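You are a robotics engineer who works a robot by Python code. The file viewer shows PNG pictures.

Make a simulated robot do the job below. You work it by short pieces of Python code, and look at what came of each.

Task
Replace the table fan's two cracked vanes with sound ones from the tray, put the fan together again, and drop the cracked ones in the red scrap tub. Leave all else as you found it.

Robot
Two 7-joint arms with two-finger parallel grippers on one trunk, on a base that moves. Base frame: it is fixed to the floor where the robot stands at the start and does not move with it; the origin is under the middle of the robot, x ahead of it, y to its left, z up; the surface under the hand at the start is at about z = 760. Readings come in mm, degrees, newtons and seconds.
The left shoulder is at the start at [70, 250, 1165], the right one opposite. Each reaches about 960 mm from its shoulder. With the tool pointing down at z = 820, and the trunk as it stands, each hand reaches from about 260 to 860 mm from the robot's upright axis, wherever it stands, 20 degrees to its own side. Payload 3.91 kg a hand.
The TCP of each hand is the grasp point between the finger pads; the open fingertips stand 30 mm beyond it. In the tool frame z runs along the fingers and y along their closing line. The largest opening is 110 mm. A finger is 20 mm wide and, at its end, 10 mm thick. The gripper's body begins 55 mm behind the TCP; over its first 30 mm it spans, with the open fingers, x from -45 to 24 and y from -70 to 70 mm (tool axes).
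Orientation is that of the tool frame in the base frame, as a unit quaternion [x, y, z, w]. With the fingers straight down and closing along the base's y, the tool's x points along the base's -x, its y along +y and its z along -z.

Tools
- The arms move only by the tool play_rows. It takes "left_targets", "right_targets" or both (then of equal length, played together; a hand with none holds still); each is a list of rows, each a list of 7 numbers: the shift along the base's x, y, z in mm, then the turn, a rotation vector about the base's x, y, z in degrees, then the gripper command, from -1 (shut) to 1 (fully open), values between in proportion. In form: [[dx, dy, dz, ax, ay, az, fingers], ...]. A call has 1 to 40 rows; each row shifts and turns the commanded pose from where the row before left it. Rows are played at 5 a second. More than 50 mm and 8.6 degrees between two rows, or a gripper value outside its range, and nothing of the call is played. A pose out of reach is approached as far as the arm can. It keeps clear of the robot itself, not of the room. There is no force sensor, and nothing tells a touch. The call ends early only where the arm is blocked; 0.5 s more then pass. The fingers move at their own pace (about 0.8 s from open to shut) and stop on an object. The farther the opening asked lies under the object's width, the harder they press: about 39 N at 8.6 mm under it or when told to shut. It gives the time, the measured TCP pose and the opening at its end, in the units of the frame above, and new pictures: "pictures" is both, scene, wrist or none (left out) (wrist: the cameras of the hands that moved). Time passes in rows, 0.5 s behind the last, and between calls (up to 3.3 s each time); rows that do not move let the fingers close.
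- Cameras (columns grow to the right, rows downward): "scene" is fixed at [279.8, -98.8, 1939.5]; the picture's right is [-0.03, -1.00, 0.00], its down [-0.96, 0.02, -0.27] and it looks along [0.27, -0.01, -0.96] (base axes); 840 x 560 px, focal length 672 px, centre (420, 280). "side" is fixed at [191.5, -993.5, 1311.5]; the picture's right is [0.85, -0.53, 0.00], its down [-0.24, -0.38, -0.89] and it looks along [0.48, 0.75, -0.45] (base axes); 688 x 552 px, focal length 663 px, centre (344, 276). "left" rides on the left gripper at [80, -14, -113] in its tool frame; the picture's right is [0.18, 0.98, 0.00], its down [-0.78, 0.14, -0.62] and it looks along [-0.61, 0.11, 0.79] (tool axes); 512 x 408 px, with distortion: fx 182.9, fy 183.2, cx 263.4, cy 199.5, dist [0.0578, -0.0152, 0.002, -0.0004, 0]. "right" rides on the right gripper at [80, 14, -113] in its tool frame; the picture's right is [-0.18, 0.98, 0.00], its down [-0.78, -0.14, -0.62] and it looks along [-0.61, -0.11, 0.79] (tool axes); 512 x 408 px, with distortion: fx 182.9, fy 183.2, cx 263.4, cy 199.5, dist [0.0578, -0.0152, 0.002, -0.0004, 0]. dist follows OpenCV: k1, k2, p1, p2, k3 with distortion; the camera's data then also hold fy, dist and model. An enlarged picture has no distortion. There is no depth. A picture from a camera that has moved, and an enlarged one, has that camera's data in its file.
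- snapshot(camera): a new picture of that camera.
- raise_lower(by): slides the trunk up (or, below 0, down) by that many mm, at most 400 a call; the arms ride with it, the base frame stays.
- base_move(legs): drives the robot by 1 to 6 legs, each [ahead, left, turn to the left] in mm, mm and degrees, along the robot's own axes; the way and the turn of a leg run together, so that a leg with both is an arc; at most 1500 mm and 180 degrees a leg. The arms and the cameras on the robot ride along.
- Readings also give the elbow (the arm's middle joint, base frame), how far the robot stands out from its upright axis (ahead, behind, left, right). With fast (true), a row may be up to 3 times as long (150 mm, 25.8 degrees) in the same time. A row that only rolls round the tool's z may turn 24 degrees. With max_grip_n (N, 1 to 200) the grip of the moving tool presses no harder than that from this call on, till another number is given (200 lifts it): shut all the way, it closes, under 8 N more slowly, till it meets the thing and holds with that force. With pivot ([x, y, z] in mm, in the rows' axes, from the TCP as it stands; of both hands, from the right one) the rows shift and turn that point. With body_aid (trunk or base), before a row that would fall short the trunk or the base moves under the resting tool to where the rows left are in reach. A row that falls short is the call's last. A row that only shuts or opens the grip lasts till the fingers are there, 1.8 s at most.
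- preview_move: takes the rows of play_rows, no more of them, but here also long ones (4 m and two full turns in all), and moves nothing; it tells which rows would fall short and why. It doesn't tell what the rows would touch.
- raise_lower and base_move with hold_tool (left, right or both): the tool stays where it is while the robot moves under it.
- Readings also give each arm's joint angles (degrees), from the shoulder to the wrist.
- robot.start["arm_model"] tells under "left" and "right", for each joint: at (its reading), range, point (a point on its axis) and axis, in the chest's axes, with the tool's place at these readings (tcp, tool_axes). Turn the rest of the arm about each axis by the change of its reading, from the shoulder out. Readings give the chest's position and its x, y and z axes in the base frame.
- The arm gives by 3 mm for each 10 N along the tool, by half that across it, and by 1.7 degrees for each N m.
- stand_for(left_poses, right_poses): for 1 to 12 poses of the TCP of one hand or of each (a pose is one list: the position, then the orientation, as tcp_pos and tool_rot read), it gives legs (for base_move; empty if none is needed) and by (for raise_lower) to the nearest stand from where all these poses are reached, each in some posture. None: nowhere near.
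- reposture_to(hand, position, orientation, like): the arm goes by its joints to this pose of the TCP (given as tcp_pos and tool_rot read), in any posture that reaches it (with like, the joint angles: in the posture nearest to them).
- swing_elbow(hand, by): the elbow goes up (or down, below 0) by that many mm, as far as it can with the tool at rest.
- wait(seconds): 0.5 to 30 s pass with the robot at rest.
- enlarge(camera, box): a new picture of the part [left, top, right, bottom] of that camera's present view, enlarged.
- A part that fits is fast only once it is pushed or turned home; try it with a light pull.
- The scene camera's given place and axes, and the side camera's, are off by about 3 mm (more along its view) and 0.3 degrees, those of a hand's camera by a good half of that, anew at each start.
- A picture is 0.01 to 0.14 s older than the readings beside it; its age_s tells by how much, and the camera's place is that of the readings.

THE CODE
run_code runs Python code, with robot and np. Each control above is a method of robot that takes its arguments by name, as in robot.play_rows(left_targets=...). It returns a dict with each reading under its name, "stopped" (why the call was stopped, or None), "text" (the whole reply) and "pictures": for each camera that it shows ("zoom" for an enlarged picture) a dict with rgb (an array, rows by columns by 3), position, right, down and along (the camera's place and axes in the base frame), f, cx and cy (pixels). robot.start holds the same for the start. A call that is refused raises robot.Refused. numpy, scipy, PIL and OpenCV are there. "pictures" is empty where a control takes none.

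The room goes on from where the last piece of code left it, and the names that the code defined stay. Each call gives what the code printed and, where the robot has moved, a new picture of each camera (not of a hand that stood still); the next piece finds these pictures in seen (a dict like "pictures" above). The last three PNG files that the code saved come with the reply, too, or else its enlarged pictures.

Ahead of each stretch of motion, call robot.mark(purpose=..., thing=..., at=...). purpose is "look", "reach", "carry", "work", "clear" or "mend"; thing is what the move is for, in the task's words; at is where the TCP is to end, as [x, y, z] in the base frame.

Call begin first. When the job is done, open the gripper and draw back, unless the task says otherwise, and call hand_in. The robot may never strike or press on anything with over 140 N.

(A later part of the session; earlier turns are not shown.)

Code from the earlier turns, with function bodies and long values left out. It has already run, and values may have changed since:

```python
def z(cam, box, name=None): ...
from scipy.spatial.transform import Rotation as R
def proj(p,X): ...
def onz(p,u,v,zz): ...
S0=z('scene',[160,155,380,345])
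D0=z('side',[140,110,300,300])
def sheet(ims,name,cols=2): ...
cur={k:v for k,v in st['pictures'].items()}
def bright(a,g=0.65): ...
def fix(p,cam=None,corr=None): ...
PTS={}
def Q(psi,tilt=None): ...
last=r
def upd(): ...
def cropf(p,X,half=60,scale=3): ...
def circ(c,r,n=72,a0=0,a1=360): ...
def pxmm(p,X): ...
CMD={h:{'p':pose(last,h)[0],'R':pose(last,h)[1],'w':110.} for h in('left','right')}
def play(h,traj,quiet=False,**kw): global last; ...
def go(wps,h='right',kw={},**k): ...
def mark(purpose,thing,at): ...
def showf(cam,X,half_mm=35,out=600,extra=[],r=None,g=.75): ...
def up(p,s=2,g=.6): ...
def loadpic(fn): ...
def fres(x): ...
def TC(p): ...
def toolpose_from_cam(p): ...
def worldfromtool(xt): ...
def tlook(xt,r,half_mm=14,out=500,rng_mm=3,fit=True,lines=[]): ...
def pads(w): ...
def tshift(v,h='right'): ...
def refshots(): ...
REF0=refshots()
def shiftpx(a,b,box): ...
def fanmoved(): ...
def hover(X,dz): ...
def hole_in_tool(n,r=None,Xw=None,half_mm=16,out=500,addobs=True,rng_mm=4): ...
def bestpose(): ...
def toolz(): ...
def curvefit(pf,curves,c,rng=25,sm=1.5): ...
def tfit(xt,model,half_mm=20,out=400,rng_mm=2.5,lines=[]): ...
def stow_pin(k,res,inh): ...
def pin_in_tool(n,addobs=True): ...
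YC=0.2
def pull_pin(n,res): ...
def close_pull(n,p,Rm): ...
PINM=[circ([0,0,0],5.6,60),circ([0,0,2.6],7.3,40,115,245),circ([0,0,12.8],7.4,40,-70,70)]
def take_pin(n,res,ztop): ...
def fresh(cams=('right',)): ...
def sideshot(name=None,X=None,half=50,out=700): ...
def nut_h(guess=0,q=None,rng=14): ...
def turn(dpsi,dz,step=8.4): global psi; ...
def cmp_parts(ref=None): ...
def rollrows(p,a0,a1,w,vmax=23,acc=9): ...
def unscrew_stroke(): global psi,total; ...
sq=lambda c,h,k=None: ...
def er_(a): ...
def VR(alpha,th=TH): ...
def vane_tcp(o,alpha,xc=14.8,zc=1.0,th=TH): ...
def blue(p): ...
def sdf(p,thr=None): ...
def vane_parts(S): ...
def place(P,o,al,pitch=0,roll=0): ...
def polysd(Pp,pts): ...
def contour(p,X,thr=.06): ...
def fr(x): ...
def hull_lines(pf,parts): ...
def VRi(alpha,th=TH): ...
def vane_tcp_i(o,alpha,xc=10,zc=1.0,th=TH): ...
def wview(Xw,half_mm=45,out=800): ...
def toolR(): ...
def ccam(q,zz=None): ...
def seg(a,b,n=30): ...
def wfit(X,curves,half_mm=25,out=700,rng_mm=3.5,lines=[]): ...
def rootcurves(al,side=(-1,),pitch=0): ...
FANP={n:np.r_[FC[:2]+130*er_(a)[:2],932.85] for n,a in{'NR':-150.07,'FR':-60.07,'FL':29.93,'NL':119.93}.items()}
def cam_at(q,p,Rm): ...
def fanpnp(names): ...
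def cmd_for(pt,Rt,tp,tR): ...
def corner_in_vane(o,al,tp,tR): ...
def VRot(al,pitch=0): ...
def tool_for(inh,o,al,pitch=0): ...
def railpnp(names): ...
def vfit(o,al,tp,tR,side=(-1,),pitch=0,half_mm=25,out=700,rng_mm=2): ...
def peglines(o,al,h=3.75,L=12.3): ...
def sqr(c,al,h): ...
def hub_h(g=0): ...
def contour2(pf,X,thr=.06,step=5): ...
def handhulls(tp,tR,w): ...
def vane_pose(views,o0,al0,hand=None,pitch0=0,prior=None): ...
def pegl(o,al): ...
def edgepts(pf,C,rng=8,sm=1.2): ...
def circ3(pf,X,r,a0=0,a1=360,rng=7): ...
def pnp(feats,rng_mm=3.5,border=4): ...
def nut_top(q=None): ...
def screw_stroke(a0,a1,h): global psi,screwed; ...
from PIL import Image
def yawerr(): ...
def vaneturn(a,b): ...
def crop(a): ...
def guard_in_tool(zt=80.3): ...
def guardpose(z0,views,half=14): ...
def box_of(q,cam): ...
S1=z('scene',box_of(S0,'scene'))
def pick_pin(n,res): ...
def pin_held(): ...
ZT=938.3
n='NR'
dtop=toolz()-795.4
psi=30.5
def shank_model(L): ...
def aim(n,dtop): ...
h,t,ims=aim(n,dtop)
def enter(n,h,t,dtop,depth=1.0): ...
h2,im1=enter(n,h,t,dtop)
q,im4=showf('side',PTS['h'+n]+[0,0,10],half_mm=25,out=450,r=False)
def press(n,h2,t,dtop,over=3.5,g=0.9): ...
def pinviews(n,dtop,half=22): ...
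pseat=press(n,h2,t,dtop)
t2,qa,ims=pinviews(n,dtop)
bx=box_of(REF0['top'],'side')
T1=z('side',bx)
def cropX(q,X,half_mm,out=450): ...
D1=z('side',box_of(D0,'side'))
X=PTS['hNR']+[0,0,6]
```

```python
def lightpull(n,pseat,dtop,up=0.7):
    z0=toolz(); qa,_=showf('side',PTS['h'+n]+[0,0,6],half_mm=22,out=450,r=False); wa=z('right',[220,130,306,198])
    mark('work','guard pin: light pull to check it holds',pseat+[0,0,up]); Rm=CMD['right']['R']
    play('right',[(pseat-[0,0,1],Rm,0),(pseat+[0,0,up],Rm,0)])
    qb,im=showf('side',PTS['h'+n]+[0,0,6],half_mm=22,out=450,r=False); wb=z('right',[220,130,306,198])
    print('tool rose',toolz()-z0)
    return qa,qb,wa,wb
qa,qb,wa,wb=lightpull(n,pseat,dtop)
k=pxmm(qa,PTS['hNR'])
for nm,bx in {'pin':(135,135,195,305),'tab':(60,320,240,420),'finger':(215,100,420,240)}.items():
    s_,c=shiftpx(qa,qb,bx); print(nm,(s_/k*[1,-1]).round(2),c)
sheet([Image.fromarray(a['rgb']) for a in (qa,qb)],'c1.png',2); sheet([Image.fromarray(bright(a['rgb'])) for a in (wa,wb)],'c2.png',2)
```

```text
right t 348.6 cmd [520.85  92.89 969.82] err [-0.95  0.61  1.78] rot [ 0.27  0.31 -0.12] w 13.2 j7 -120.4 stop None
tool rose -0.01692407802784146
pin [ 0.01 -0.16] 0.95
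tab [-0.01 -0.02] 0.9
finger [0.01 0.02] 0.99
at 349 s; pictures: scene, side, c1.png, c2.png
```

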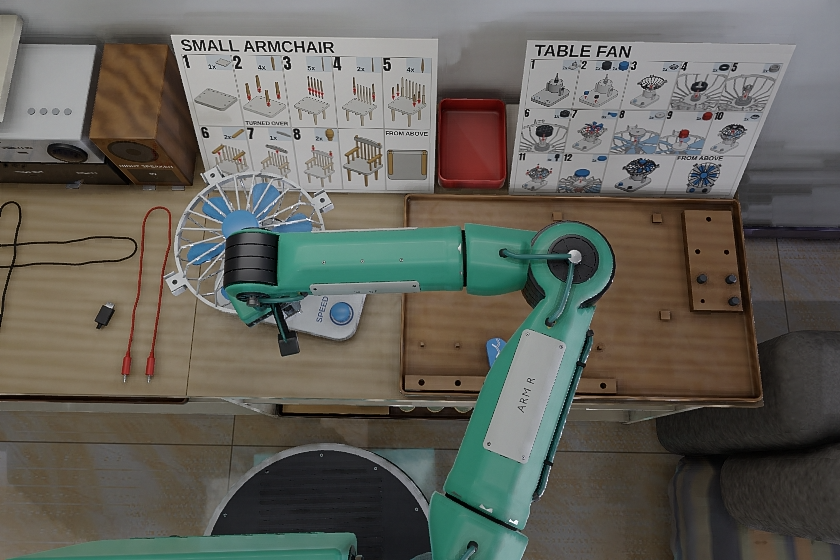

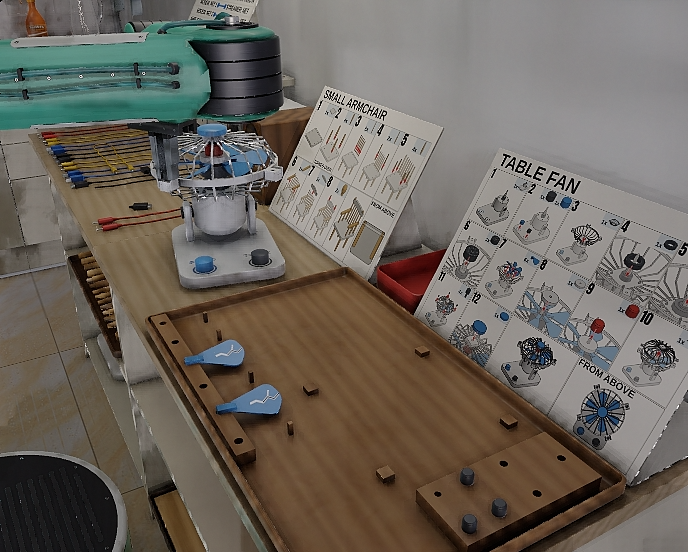

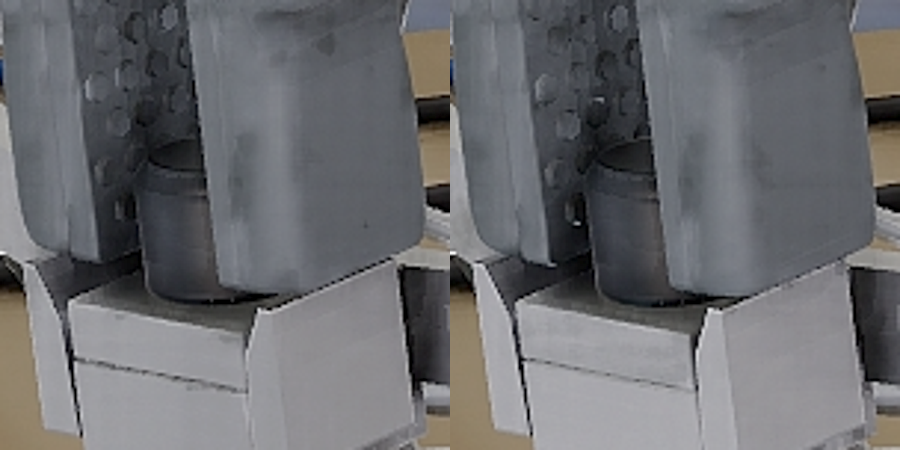

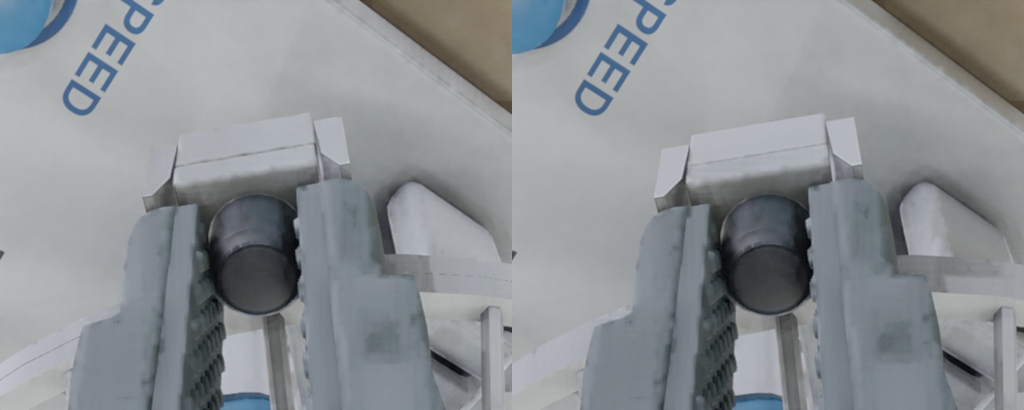

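```python
def release_pin():
    p=CMD['right']['p'].copy(); Rm=CMD['right']['R']
    mark('clear','guard pin',p+[0,0,40])
    play('right',[(p,Rm,27),(p,Rm,27)],quiet=True); return p
def to_rack(k,way):
    global psi
    ph=np.r_[PTS[k][:2]+[0.9,-0.3],795.4+50-2]
    mark('reach','guard pin',ph-[0,0,29])
    go(way+[([ph[0],ph[1]+20,ph[2]+80],Q(-87),27),(ph,Q(-89.5),27)],vend=10,blend=45); psi=-89.5
    res,im=pin_in_tool('p'+k,addobs=False); return res,im
def pick_pin(k,res,D=22.0):
    dz=toolz()-795.4; res=onz(TC(cur['right']),*proj(TC(cur['right']),res),dz)
    pA=tshift([res[0]*.7,(res[1]-YC)*.7,0]); Rm=CMD['right']['R']
    go([(pA-[0,0,dz-D-12],),(pA-[0,0,dz-D-.4],)],acc=8,blend=5)
    d2=toolz()-795.4
    xt,q,uv,im=tfit([0,YC,d2],PINM); print('before closing',xt,'dz',d2)
    assert np.hypot(xt[0],xt[1]-YC)<2.5 and abs(d2-D)<2.2
    p=tshift([xt[0]*.7,(xt[1]-YC)*.9,np.clip((d2-D)*.7,-1,1)])
    play('right',[(p,Rm,22),(p,Rm,0),(p,Rm,0),(p,Rm,0)])
    assert 12<last['right_grip_width']<15
    return toolz()-795.4,im
p=release_pin()
res,im=to_rack('k1',[(p+[0,0,50],Q(psi),27),([535,-200,1010],Q(-20),27)])
dtop,im0=pick_pin('k1',res); print(dtop)
n='FR'; p=CMD['right']['p'].copy()
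ph=np.r_[FANP[n][:2]+[1.8,-0.3],ZT+67-2]
mark('carry','guard pin: into the far right tab',ph-[0,0,33])
go([(p+[0,0,50],Q(psi)),([660,-220,1010],Q(-72)),(ph+[0,-25,14],Q(-60)),(ph,Q(-59.5))],acc=12,vend=8,blend=30); psi=-59.5
h,t,ims=aim(n,dtop)
q,im4=showf('side',PTS['h'+n]+[0,0,20],half_mm=35,out=450,r=False)
sheet([im0.resize((450,450))]+ims+[im4],'p1.png',3)
```

```text
right t 354.9 cmd [ 593.31 -609.23  843.4 ] err [-0.11  1.63  3.3 ] rot [-0.08 -0.24 -0.01] w 27.1 j7 -105.5 stop None
pk1 predicted [ 0.18  1.1  51.61] seen [ 0.77 -1.59 51.61] off [-2.09  0.21  3.61]
right t 356.0 cmd [ 592.07 -608.65  814.34] err [-1.07  0.35  3.26] rot [ 0.   -0.16 -0.1 ] w 27.1 j7 -106.3 stop None
before closing [-0.57 -0.46 22.17] dz 22.171830747359877
right t 357.4 cmd [ 591.48 -609.05  814.22] err [-0.48  1.25  3.78] rot [ 0.    0.   -0.66] w 13.0 j7 -105.8 stop None
22.11529494057811
right t 362.6 cmd [ 697.85   44.82 1003.3 ] err [-0.45  0.08  2.5 ] rot [ 0.2  -0.11 -0.5 ] w 13.0 j7 -58.6 stop None
hole [-0.5  -0.26 68.52] pred [-1.87  0.38 68.52] pin [-0.24 -0.05 22.12] dz 68.51599986392921 rot [ 0.18 -0.12  0.04]
at 363 s; pictures: scene, right, side, p1.png
```

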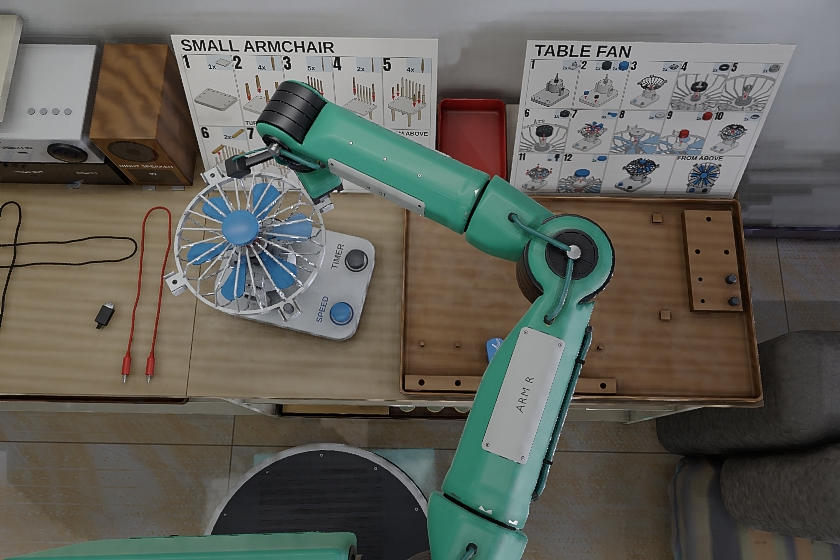

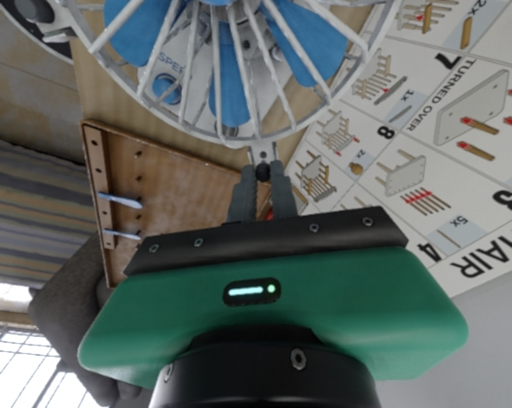

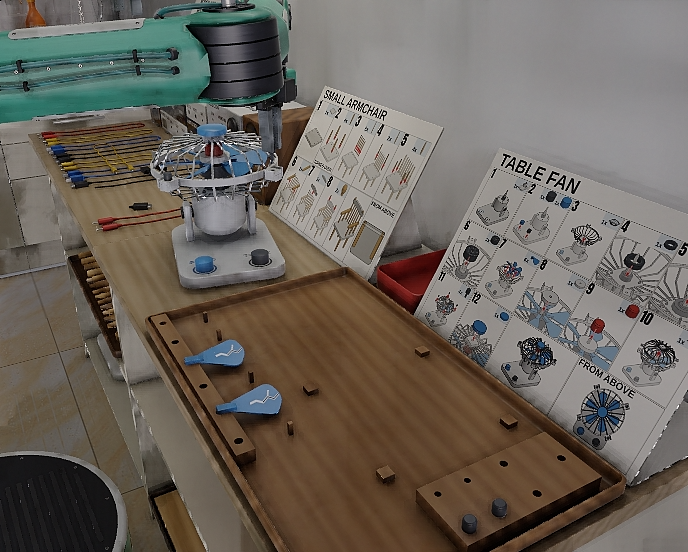

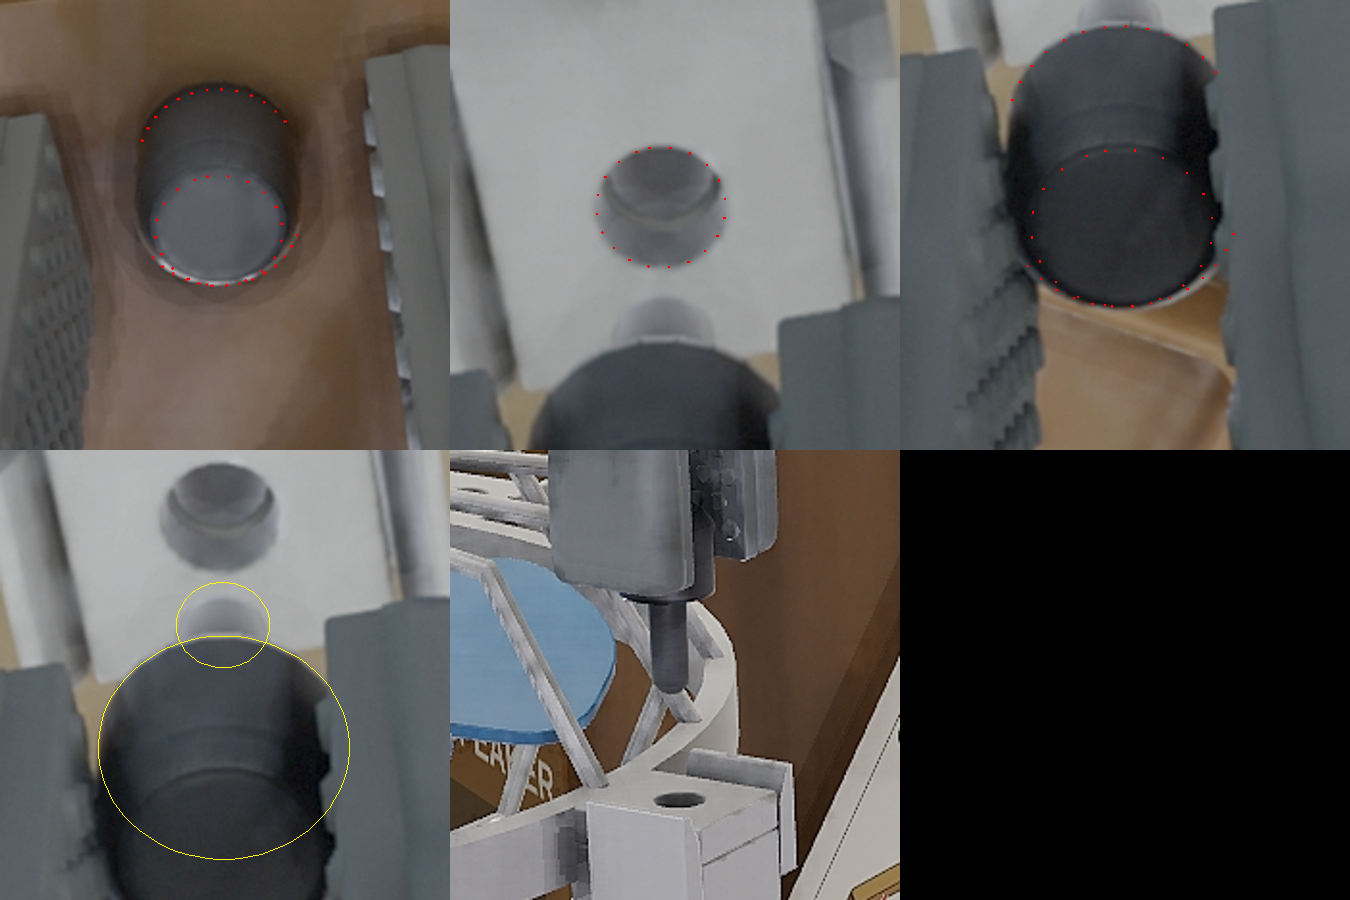

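```python
h2,im1=enter(n,h,t,dtop,depth=0.5)
assert np.hypot(*(h2-t)[:2])<1.8
pseat=press(n,h2,t,dtop)
t2,qa,ims=pinviews(n,dtop); print(t2,t)
T1=z('side',box_of(REF0['top'],'side')); T1['cam']='side'; X=PTS['h'+n]+[0,0,6]
sheet([im1]+ims+[cropX(REF0['top'],X,20),cropX(T1,X,20)],'p1.png',3)
```

```text
right t 363.7 cmd [697.8   44.49 985.9 ] err [0.3  0.61 2.  ] rot [ 0.16  0.04 -0.5 ] w 13.0 j7 -58.6 stop None
hole [ 0.36 -0.84 50.15] pin [-0.24 -0.05 22.12] dz 50.154986158962856 tip in 1.4603087816152538
right t 365.7 cmd [696.92  44.59 967.36] err [ 0.18 -0.19  6.94] rot [ 0.18 -0.37 -0.5 ] w 13.0 j7 -58.4 stop None
tool above tab 36.09742223916203 expected at seat 35.11529494057811
fan base shift mm: [(array([-0.07,  0.03]), 0.98), (array([-0.08,  0.03]), 0.99), (array([-0.16,  0.05]), 0.97)]
[-0.28  0.04 22.12] [-0.24 -0.05 22.12]
at 366 s; pictures: scene, right, side, p1.png
```

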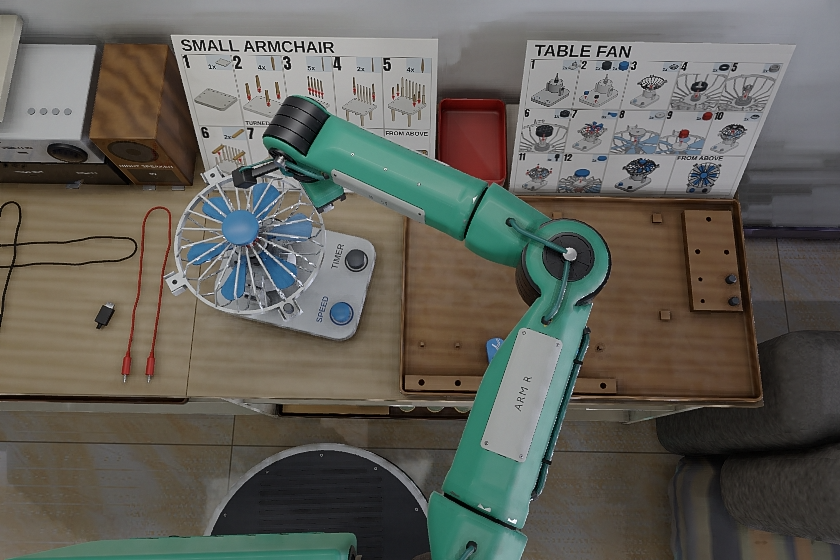

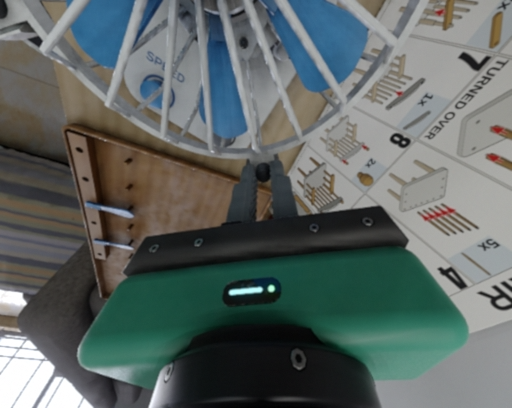

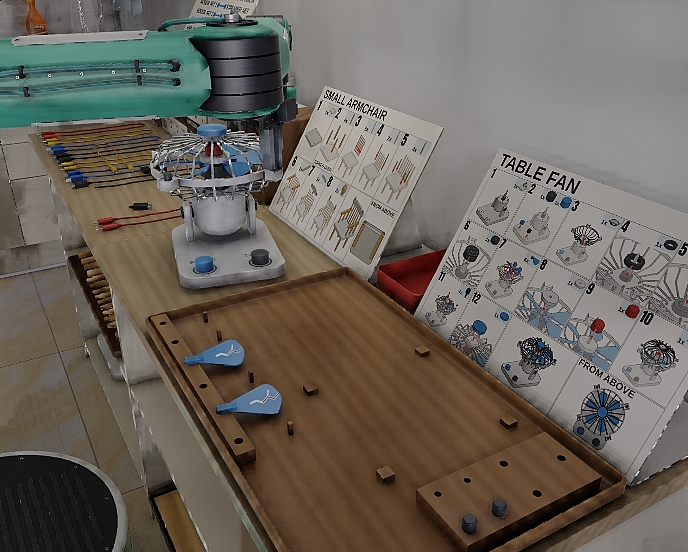

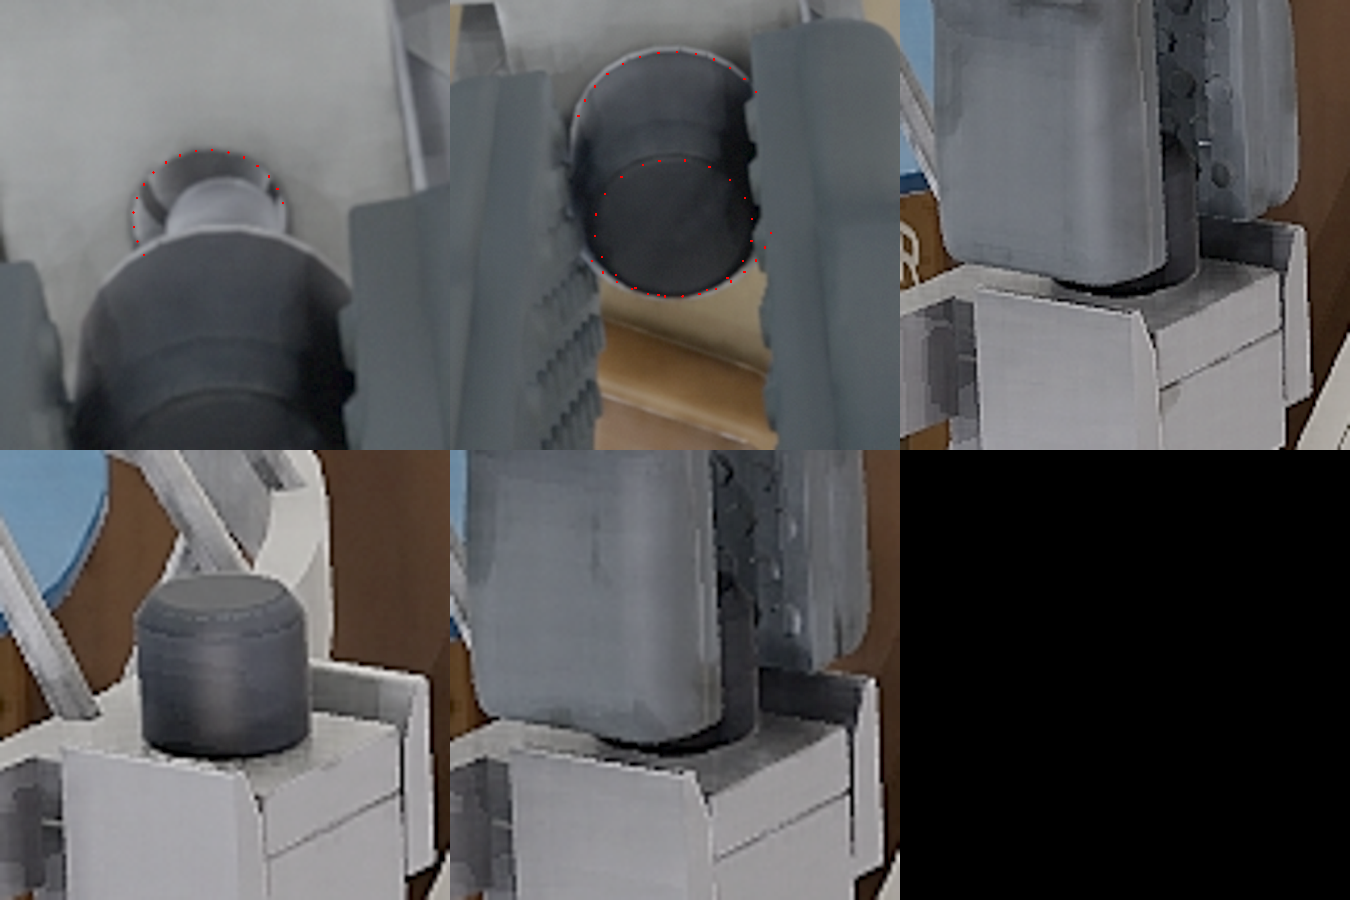

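```python
p=CMD['right']['p'].copy(); Rm=CMD['right']['R']
play('right',[(p-[0,0,1.3],Rm,0),(p-[0,0,2.5],Rm,0)]); print(toolz()-ZT); fanmoved()
t2,qb,ims=pinviews(n,dtop); print(t2,t)
T2=z('side',box_of(REF0['top'],'side')); T2['cam']='side'
k=pxmm(qa,X)
for nm,bx in {'pin':(255,130,305,300),'tab':(80,290,400,420),'finger':(30,100,250,280)}.items():
    s_,c=shiftpx(qa,qb,bx); print(nm,(s_/k*[1,-1]).round(2),c)
sheet([cropX(REF0['top'],X,14),cropX(T1,X,14),cropX(T2,X,14),ims[0]],'p1.png',4)
```

```text
right t 366.3 cmd [696.92  44.59 964.86] err [0.18 1.31 7.54] rot [ 0.28 -0.43 -0.5 ] w 13.0 j7 -58.4 stop None
34.38680926915413
fan base shift mm: [(array([-0.07,  0.03]), 0.98), (array([-0.08,  0.03]), 0.99), (array([-0.16,  0.05]), 0.97)]
[-0.27  0.07 22.12] [-0.24 -0.05 22.12]
pin [ 0.02 -1.16] 0.92
tab [ 0.   -0.03] 0.88
finger [-0.04 -0.05] 0.76
at 366 s; pictures: scene, side, p1.png
```

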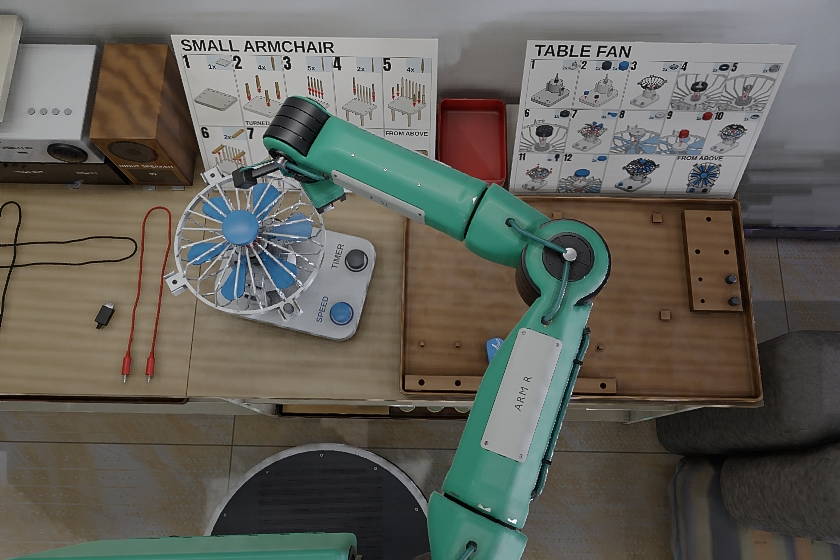

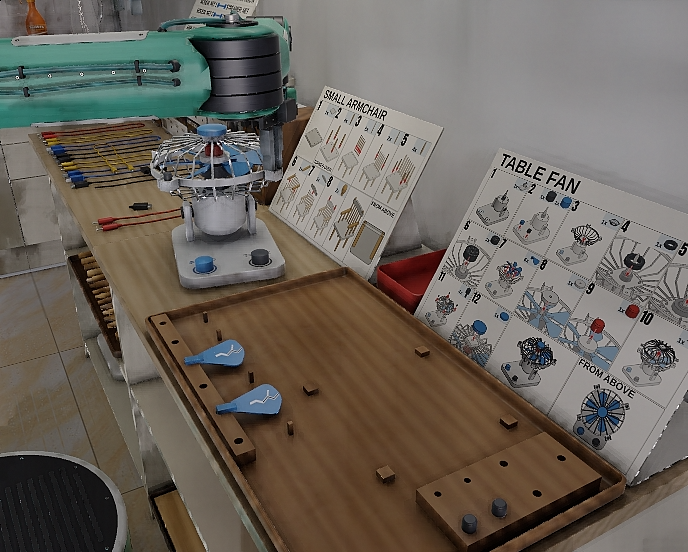

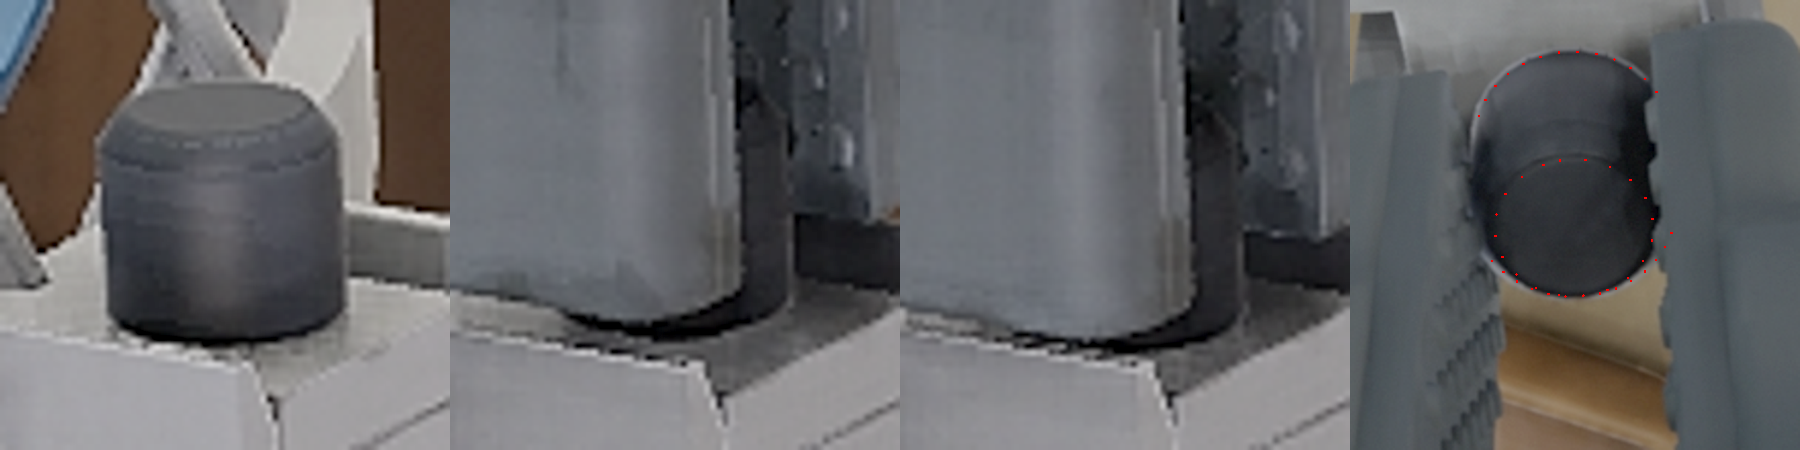

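```python
pseat=np.r_[CMD['right']['p'][:2],last['right_tcp_pos'][2]-2.3]
qa,qb,wa,wb=lightpull(n,pseat,dtop,up=0.8)
for nm,bx in {'pin':(255,130,305,300),'tab':(80,300,400,420)}.items():
    s_,c=shiftpx(qa,qb,bx); print(nm,(s_/k*[1,-1]).round(2),c)
sheet([Image.fromarray(a['rgb']) for a in (qa,qb)],'c1.png',2)
```

```text
right t 366.8 cmd [696.92  44.59 970.9 ] err [0.38 1.31 1.6 ] rot [ 0.14 -0.21 -0.5 ] w 13.0 j7 -58.4 stop None
tool rose 0.16010568917283763
pin [ 0.01 -0.07] 0.96
tab [-0.01  0.03] 0.95
at 367 s; pictures: scene, side, c1.png
```

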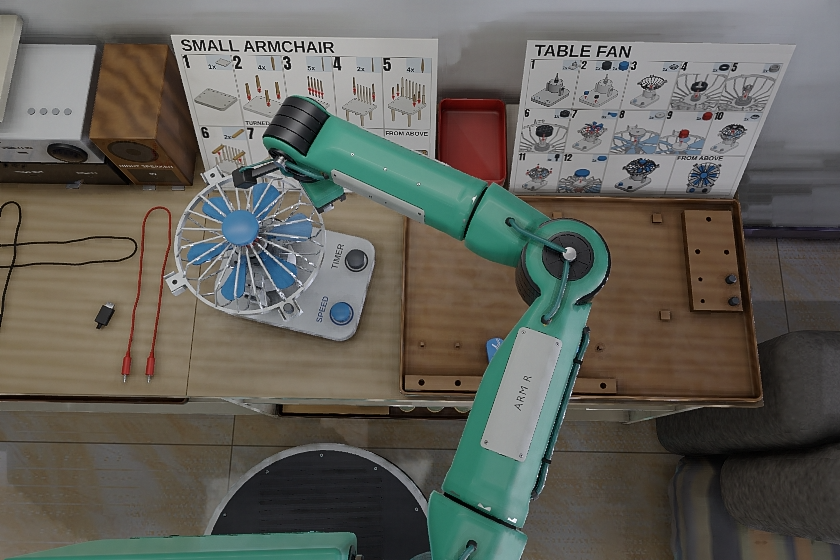

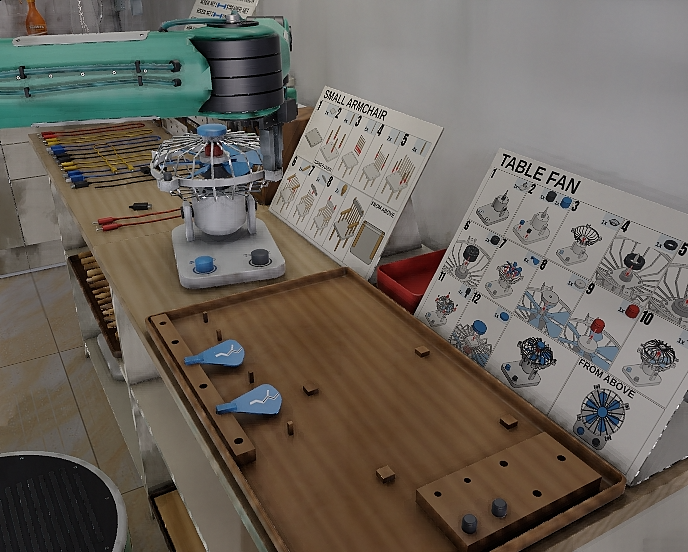

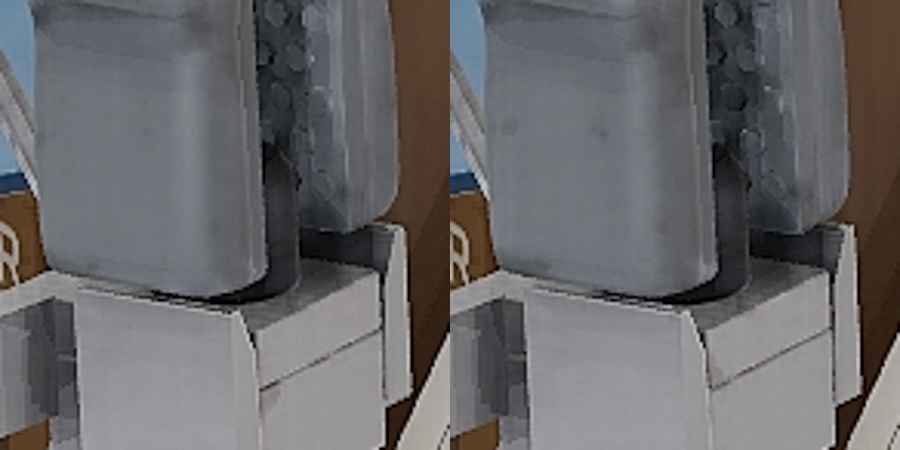

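```python
p=release_pin()
res,im=to_rack('k2',[(p+[0,0,48],Q(psi),27),([650,-220,1000],Q(-70),27)])
T1=z('side',box_of(REF0['top'],'side')); T1['cam']='side'
cmpims=[cropX(Tq,PTS['h'+m]+[0,0,6],14) for m in ['NR','FR'] for Tq in (REF0['top'],T1)]
sheet(cmpims,'c1.png',4)
dtop,im0=pick_pin('k2',res); print(dtop)
n='NL'; p=CMD['right']['p'].copy()
ph=np.r_[FANP[n][:2]+[1.8,-0.5],ZT+67-2]
mark('carry','guard pin: into the near left tab',ph-[0,0,33])
go([(p+[0,0,50],Q(psi)),([520,-150,1050],Q(-75)),([525,150,1065],Q(-64)),(ph+[-4,-8,38],Q(-60)),(ph,Q(-59.5))],acc=12,vend=8,blend=35); psi=-59.5
h,t,ims=aim(n,dtop)
q,im4=showf('scene',PTS['h'+n]+[0,0,10],half_mm=35,out=450,r=False)
sheet([im0.resize((450,450))]+ims+[im4],'p1.png',3)
```

```text
right t 373.2 cmd [ 551.18 -659.39  843.4 ] err [-0.08 -0.11  4.6 ] rot [ 0.24  0.08 -0.18] w 27.2 j7 -113.2 stop None
pk2 predicted [-0.49 -0.86 51.79] seen [ 0.78 -1.63 51.79] off [-0.09  0.68  3.79]
right t 374.4 cmd [ 549.88 -658.99  813.6 ] err [-1.18  0.79  2.4 ] rot [ 0.24  0.08 -0.18] w 27.2 j7 -114.0 stop None
before closing [-0.32 -0.7  20.52] dz 20.521297073998767
right t 375.5 cmd [ 549.07 -659.22  814.6 ] err [-0.77  0.02  3.4 ] rot [ 0.32  0.   -0.18] w 13.5 j7 -114.1 stop None
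23.001203145179602
right t 382.3 cmd [ 568.12  269.95 1003.3 ] err [-1.82  0.15  1.6 ] rot [-0.27 -0.24 -0.6 ] w 13.5 j7 -31.8 stop None
hole [-0.28  0.2  67.66] pred [ 0.31 -0.78 67.66] pin [-1.05 -0.02 23.  ] dz 67.66055039205332 rot [-0.21 -0.26 -0.1 ]
at 382 s; pictures: scene, right, side, c1.png, p1.png
```

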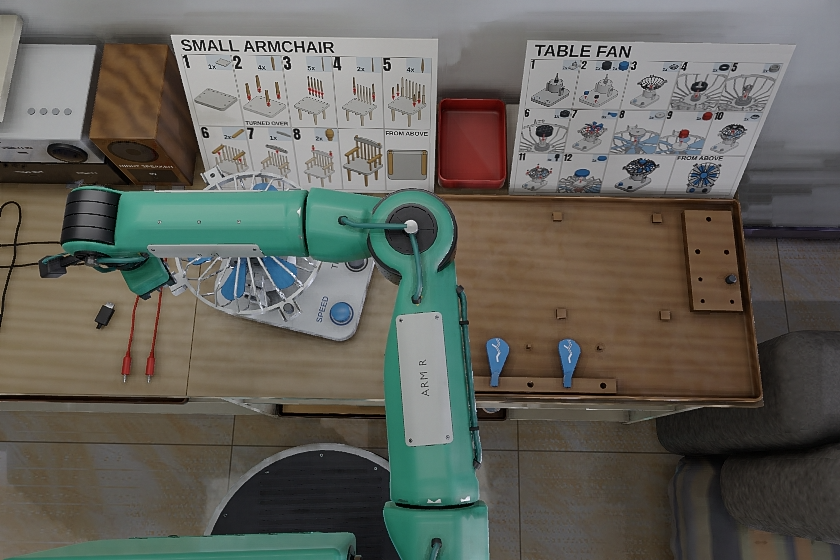

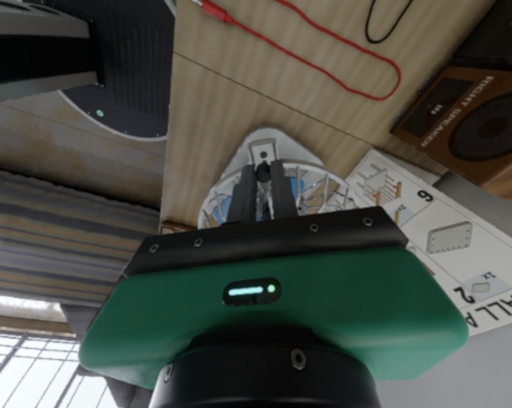

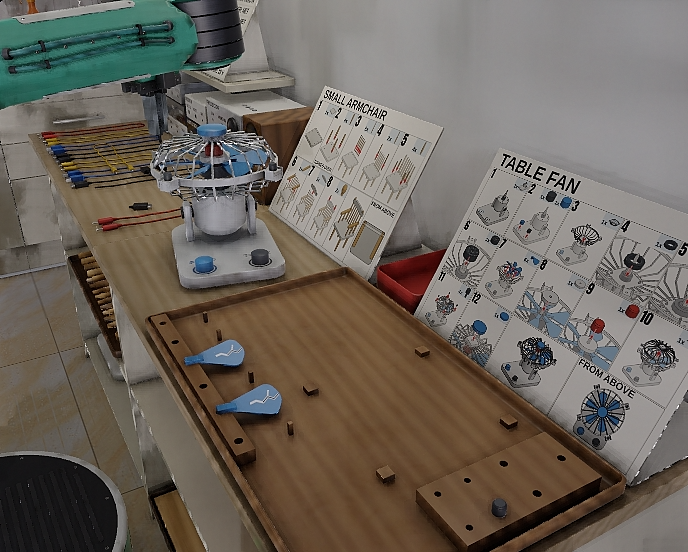

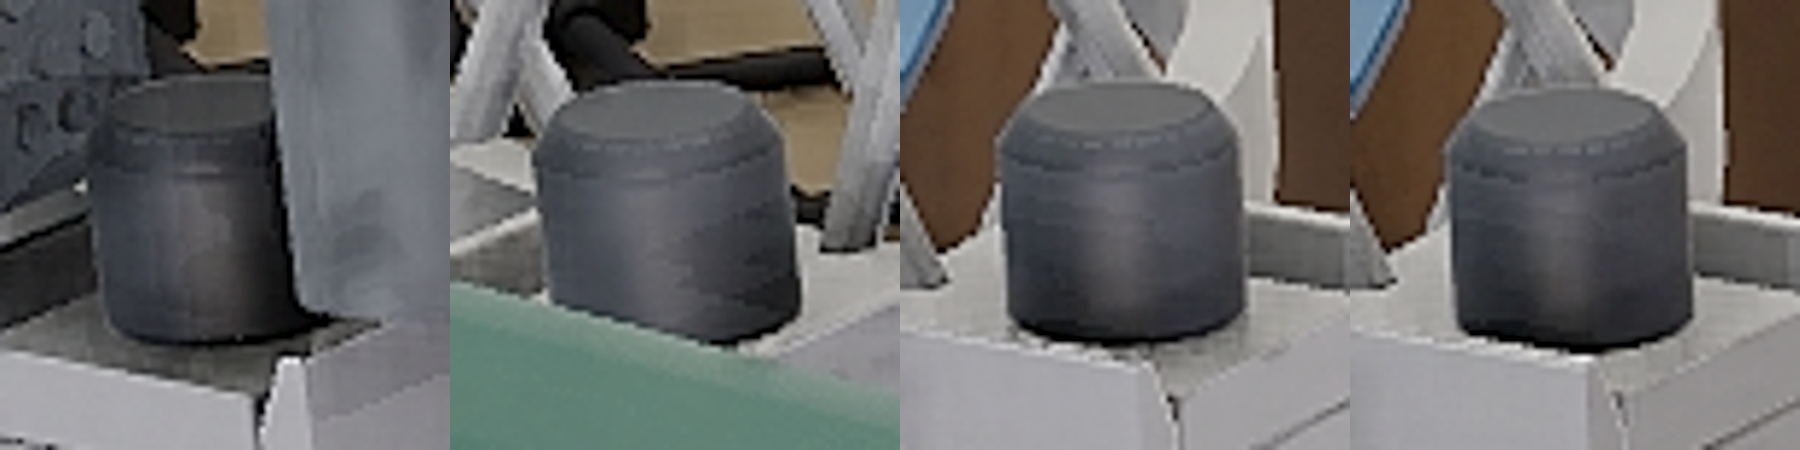

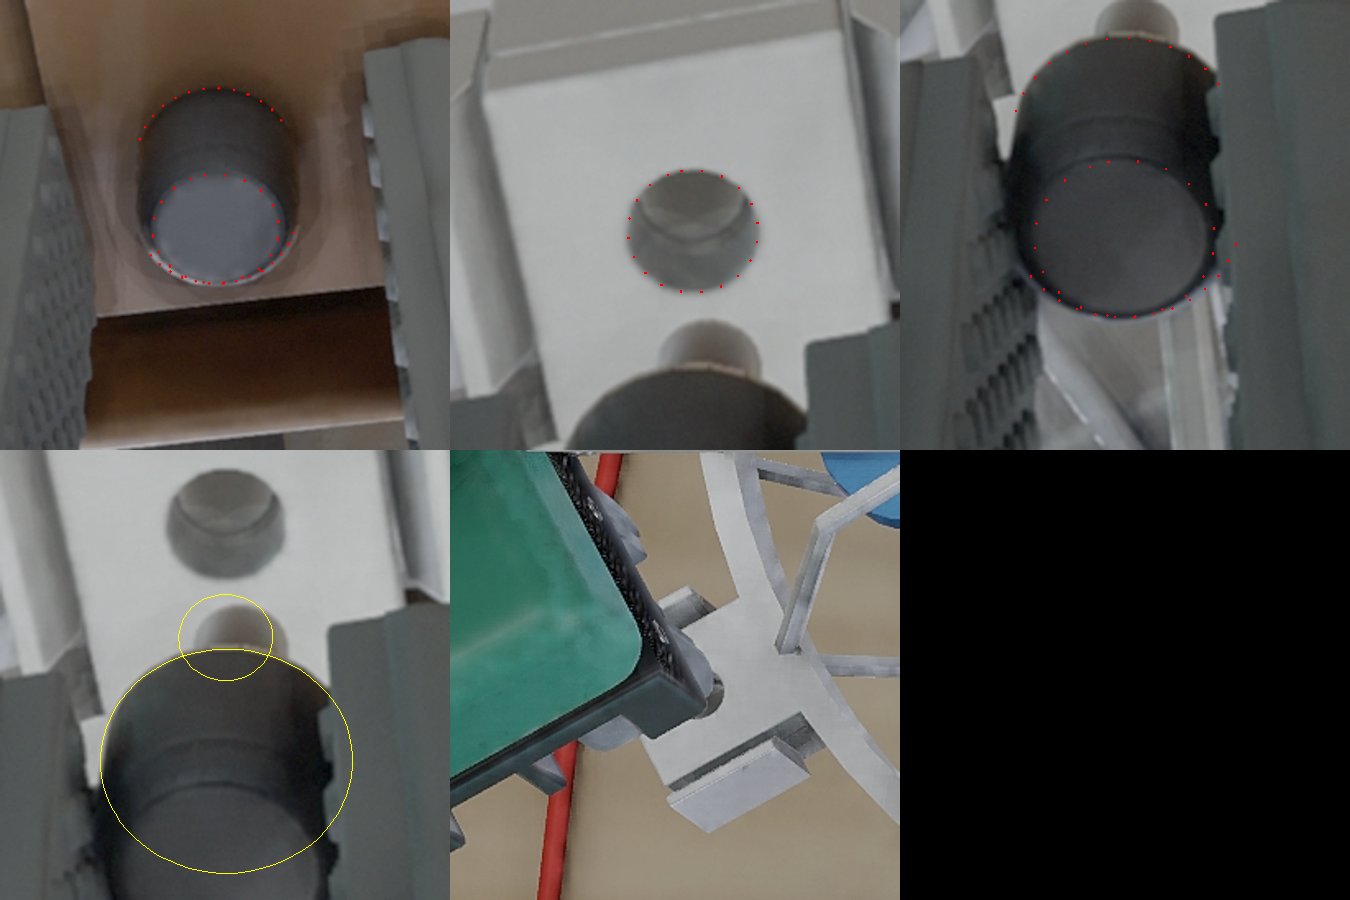

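```python
T=np.array([-0.85,0.98,dtop+29.5]); R0=CMD['right']['R']; R1=R0*R.from_rotvec(np.radians([2.4,-0.2,0]))
Ph=CMD['right']['p']+R0.apply(h)
pt=Ph-R1.apply(T)+[0,0,0.3]
go([(pt+[0,0,7],R1),(pt,R1)],acc=4,blend=2)
dz=toolz()-ZT
hm=[circ([0,0,0],4.0,n=50,a0=-110,a1=90)]
h2,q,uv,im1=tfit([T[0],T[1],dz],hm,half_mm=12,out=450,rng_mm=2); print(h2,T)
_,q,_,im3=tlook([0,YC,dtop+22],1,half_mm=14,out=450,fit=False,lines=[circ(T,3.0)])
q,im4=showf('side',PTS['h'+n]+[0,0,14],half_mm=25,out=450,r=False)
sheet([im1,im3,im4],'p1.png',3)
```

```text
right t 383.6 cmd [568.96 271.32 988.43] err [ 0.24 -1.22  2.87] rot [ 0.09 -0.31 -0.5 ] w 13.5 j7 -33.0 stop None
[-0.63  0.72 53.49] [-0.85  0.98 52.5 ]
at 384 s; pictures: scene, right, side, p1.png
```

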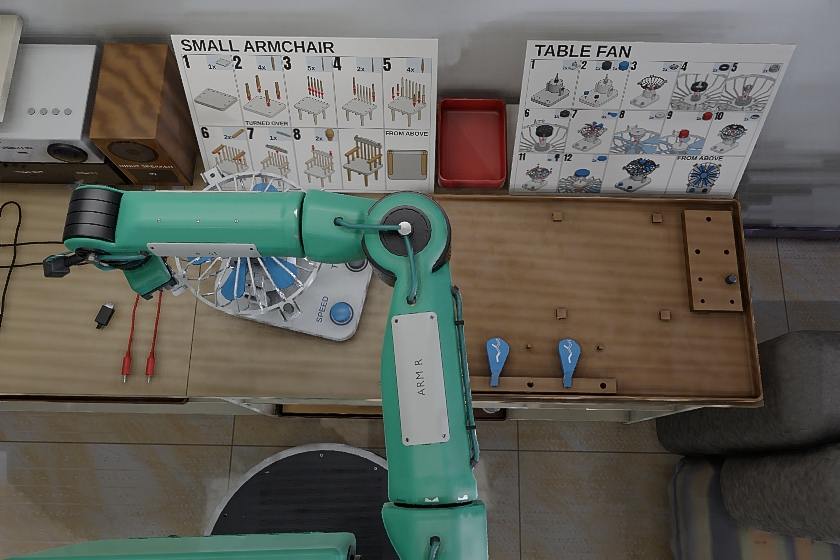

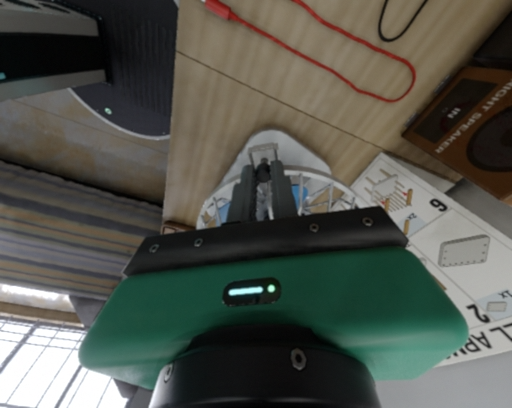

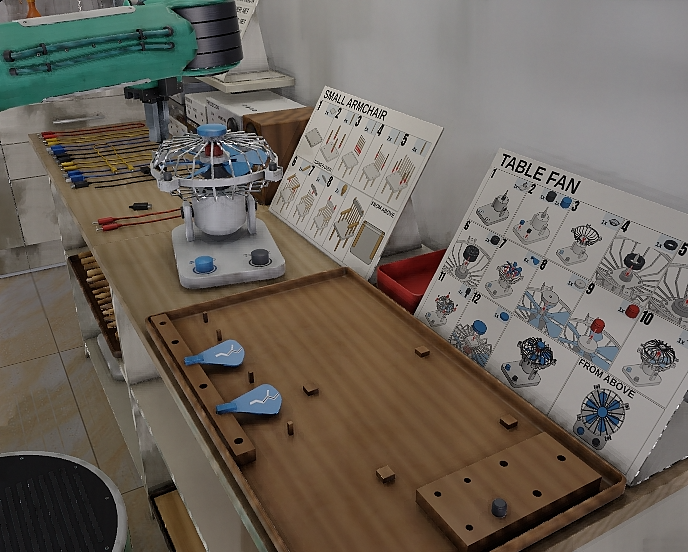

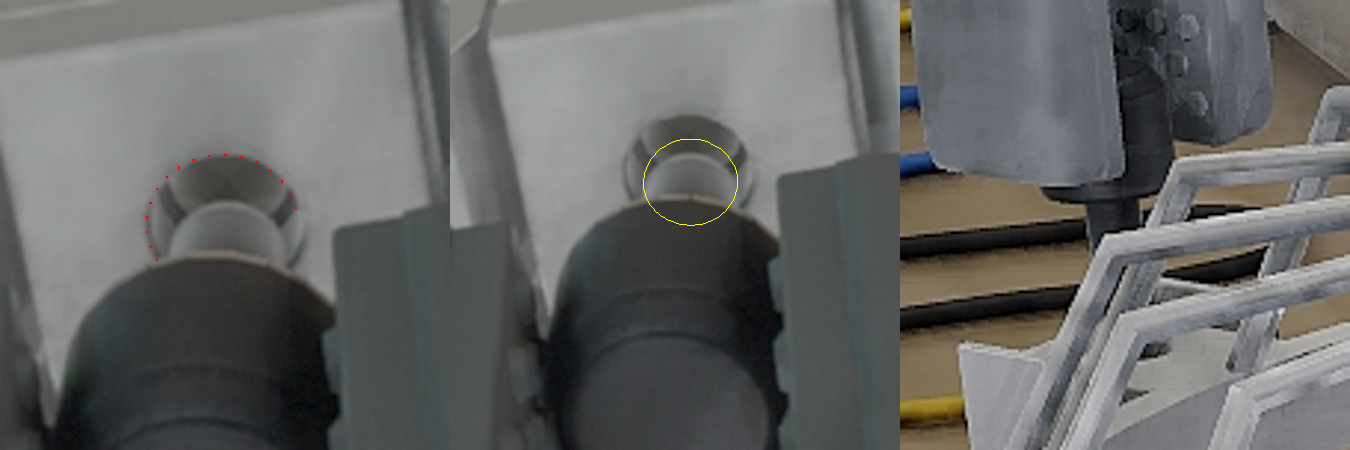

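```python
pf=fix(S1 | {'cam':'scene'})
for uv in [(1095-840,370),(1100-840,420),(1135-840,465),(1450-840,545),(1515-840,510),(1570-840,290),(1540-840,242),(1420-840,213)]:
    print(uv,onz(pf,*uv,785).round(0))
print({k:FANP[k][:2] for k in FANP})
pseat=press(n,h2,T,dtop,over=5.3)
t2,qa,ims=pinviews(n,dtop); print(t2,t)
q,im5=showf('scene',PTS['h'+n]+[0,0,6],half_mm=25,out=450,r=False)
sheet(ims+[im5],'p1.png',3)
```

```text
(255, 370) [611. 257. 785.]
(260, 420) [580. 252. 785.]
(295, 465) [552. 230. 785.]
(610, 545) [499.  42. 785.]
(675, 510) [519.   4. 785.]
(730, 290) [655. -30. 785.]
(700, 242) [686. -12. 785.]
(580, 213) [707.  62. 785.]
{'NR': array([518.52,  92.92]), 'FR': array([696.05,  45.12]), 'FL': array([743.85, 222.65]), 'NL': array([566.32, 270.45]), 'shaft': array([631.19, 157.78])}
right t 385.5 cmd [568.66 271.37 965.65] err [-1.36  0.03  6.85] rot [ 0.09 -0.31 -0.5 ] w 13.4 j7 -33.0 stop None
tool above tab 34.64278417964897 expected at seat 36.0012031451796
fan base shift mm: [(array([-0.07,  0.02]), 0.99), (array([-0.08,  0.02]), 0.99), (array([-0.17,  0.05]), 0.97)]
[-1.11 -0.16 23.  ] [-1.05 -0.02 23.  ]
at 385 s; pictures: scene, right, side, p1.png
```

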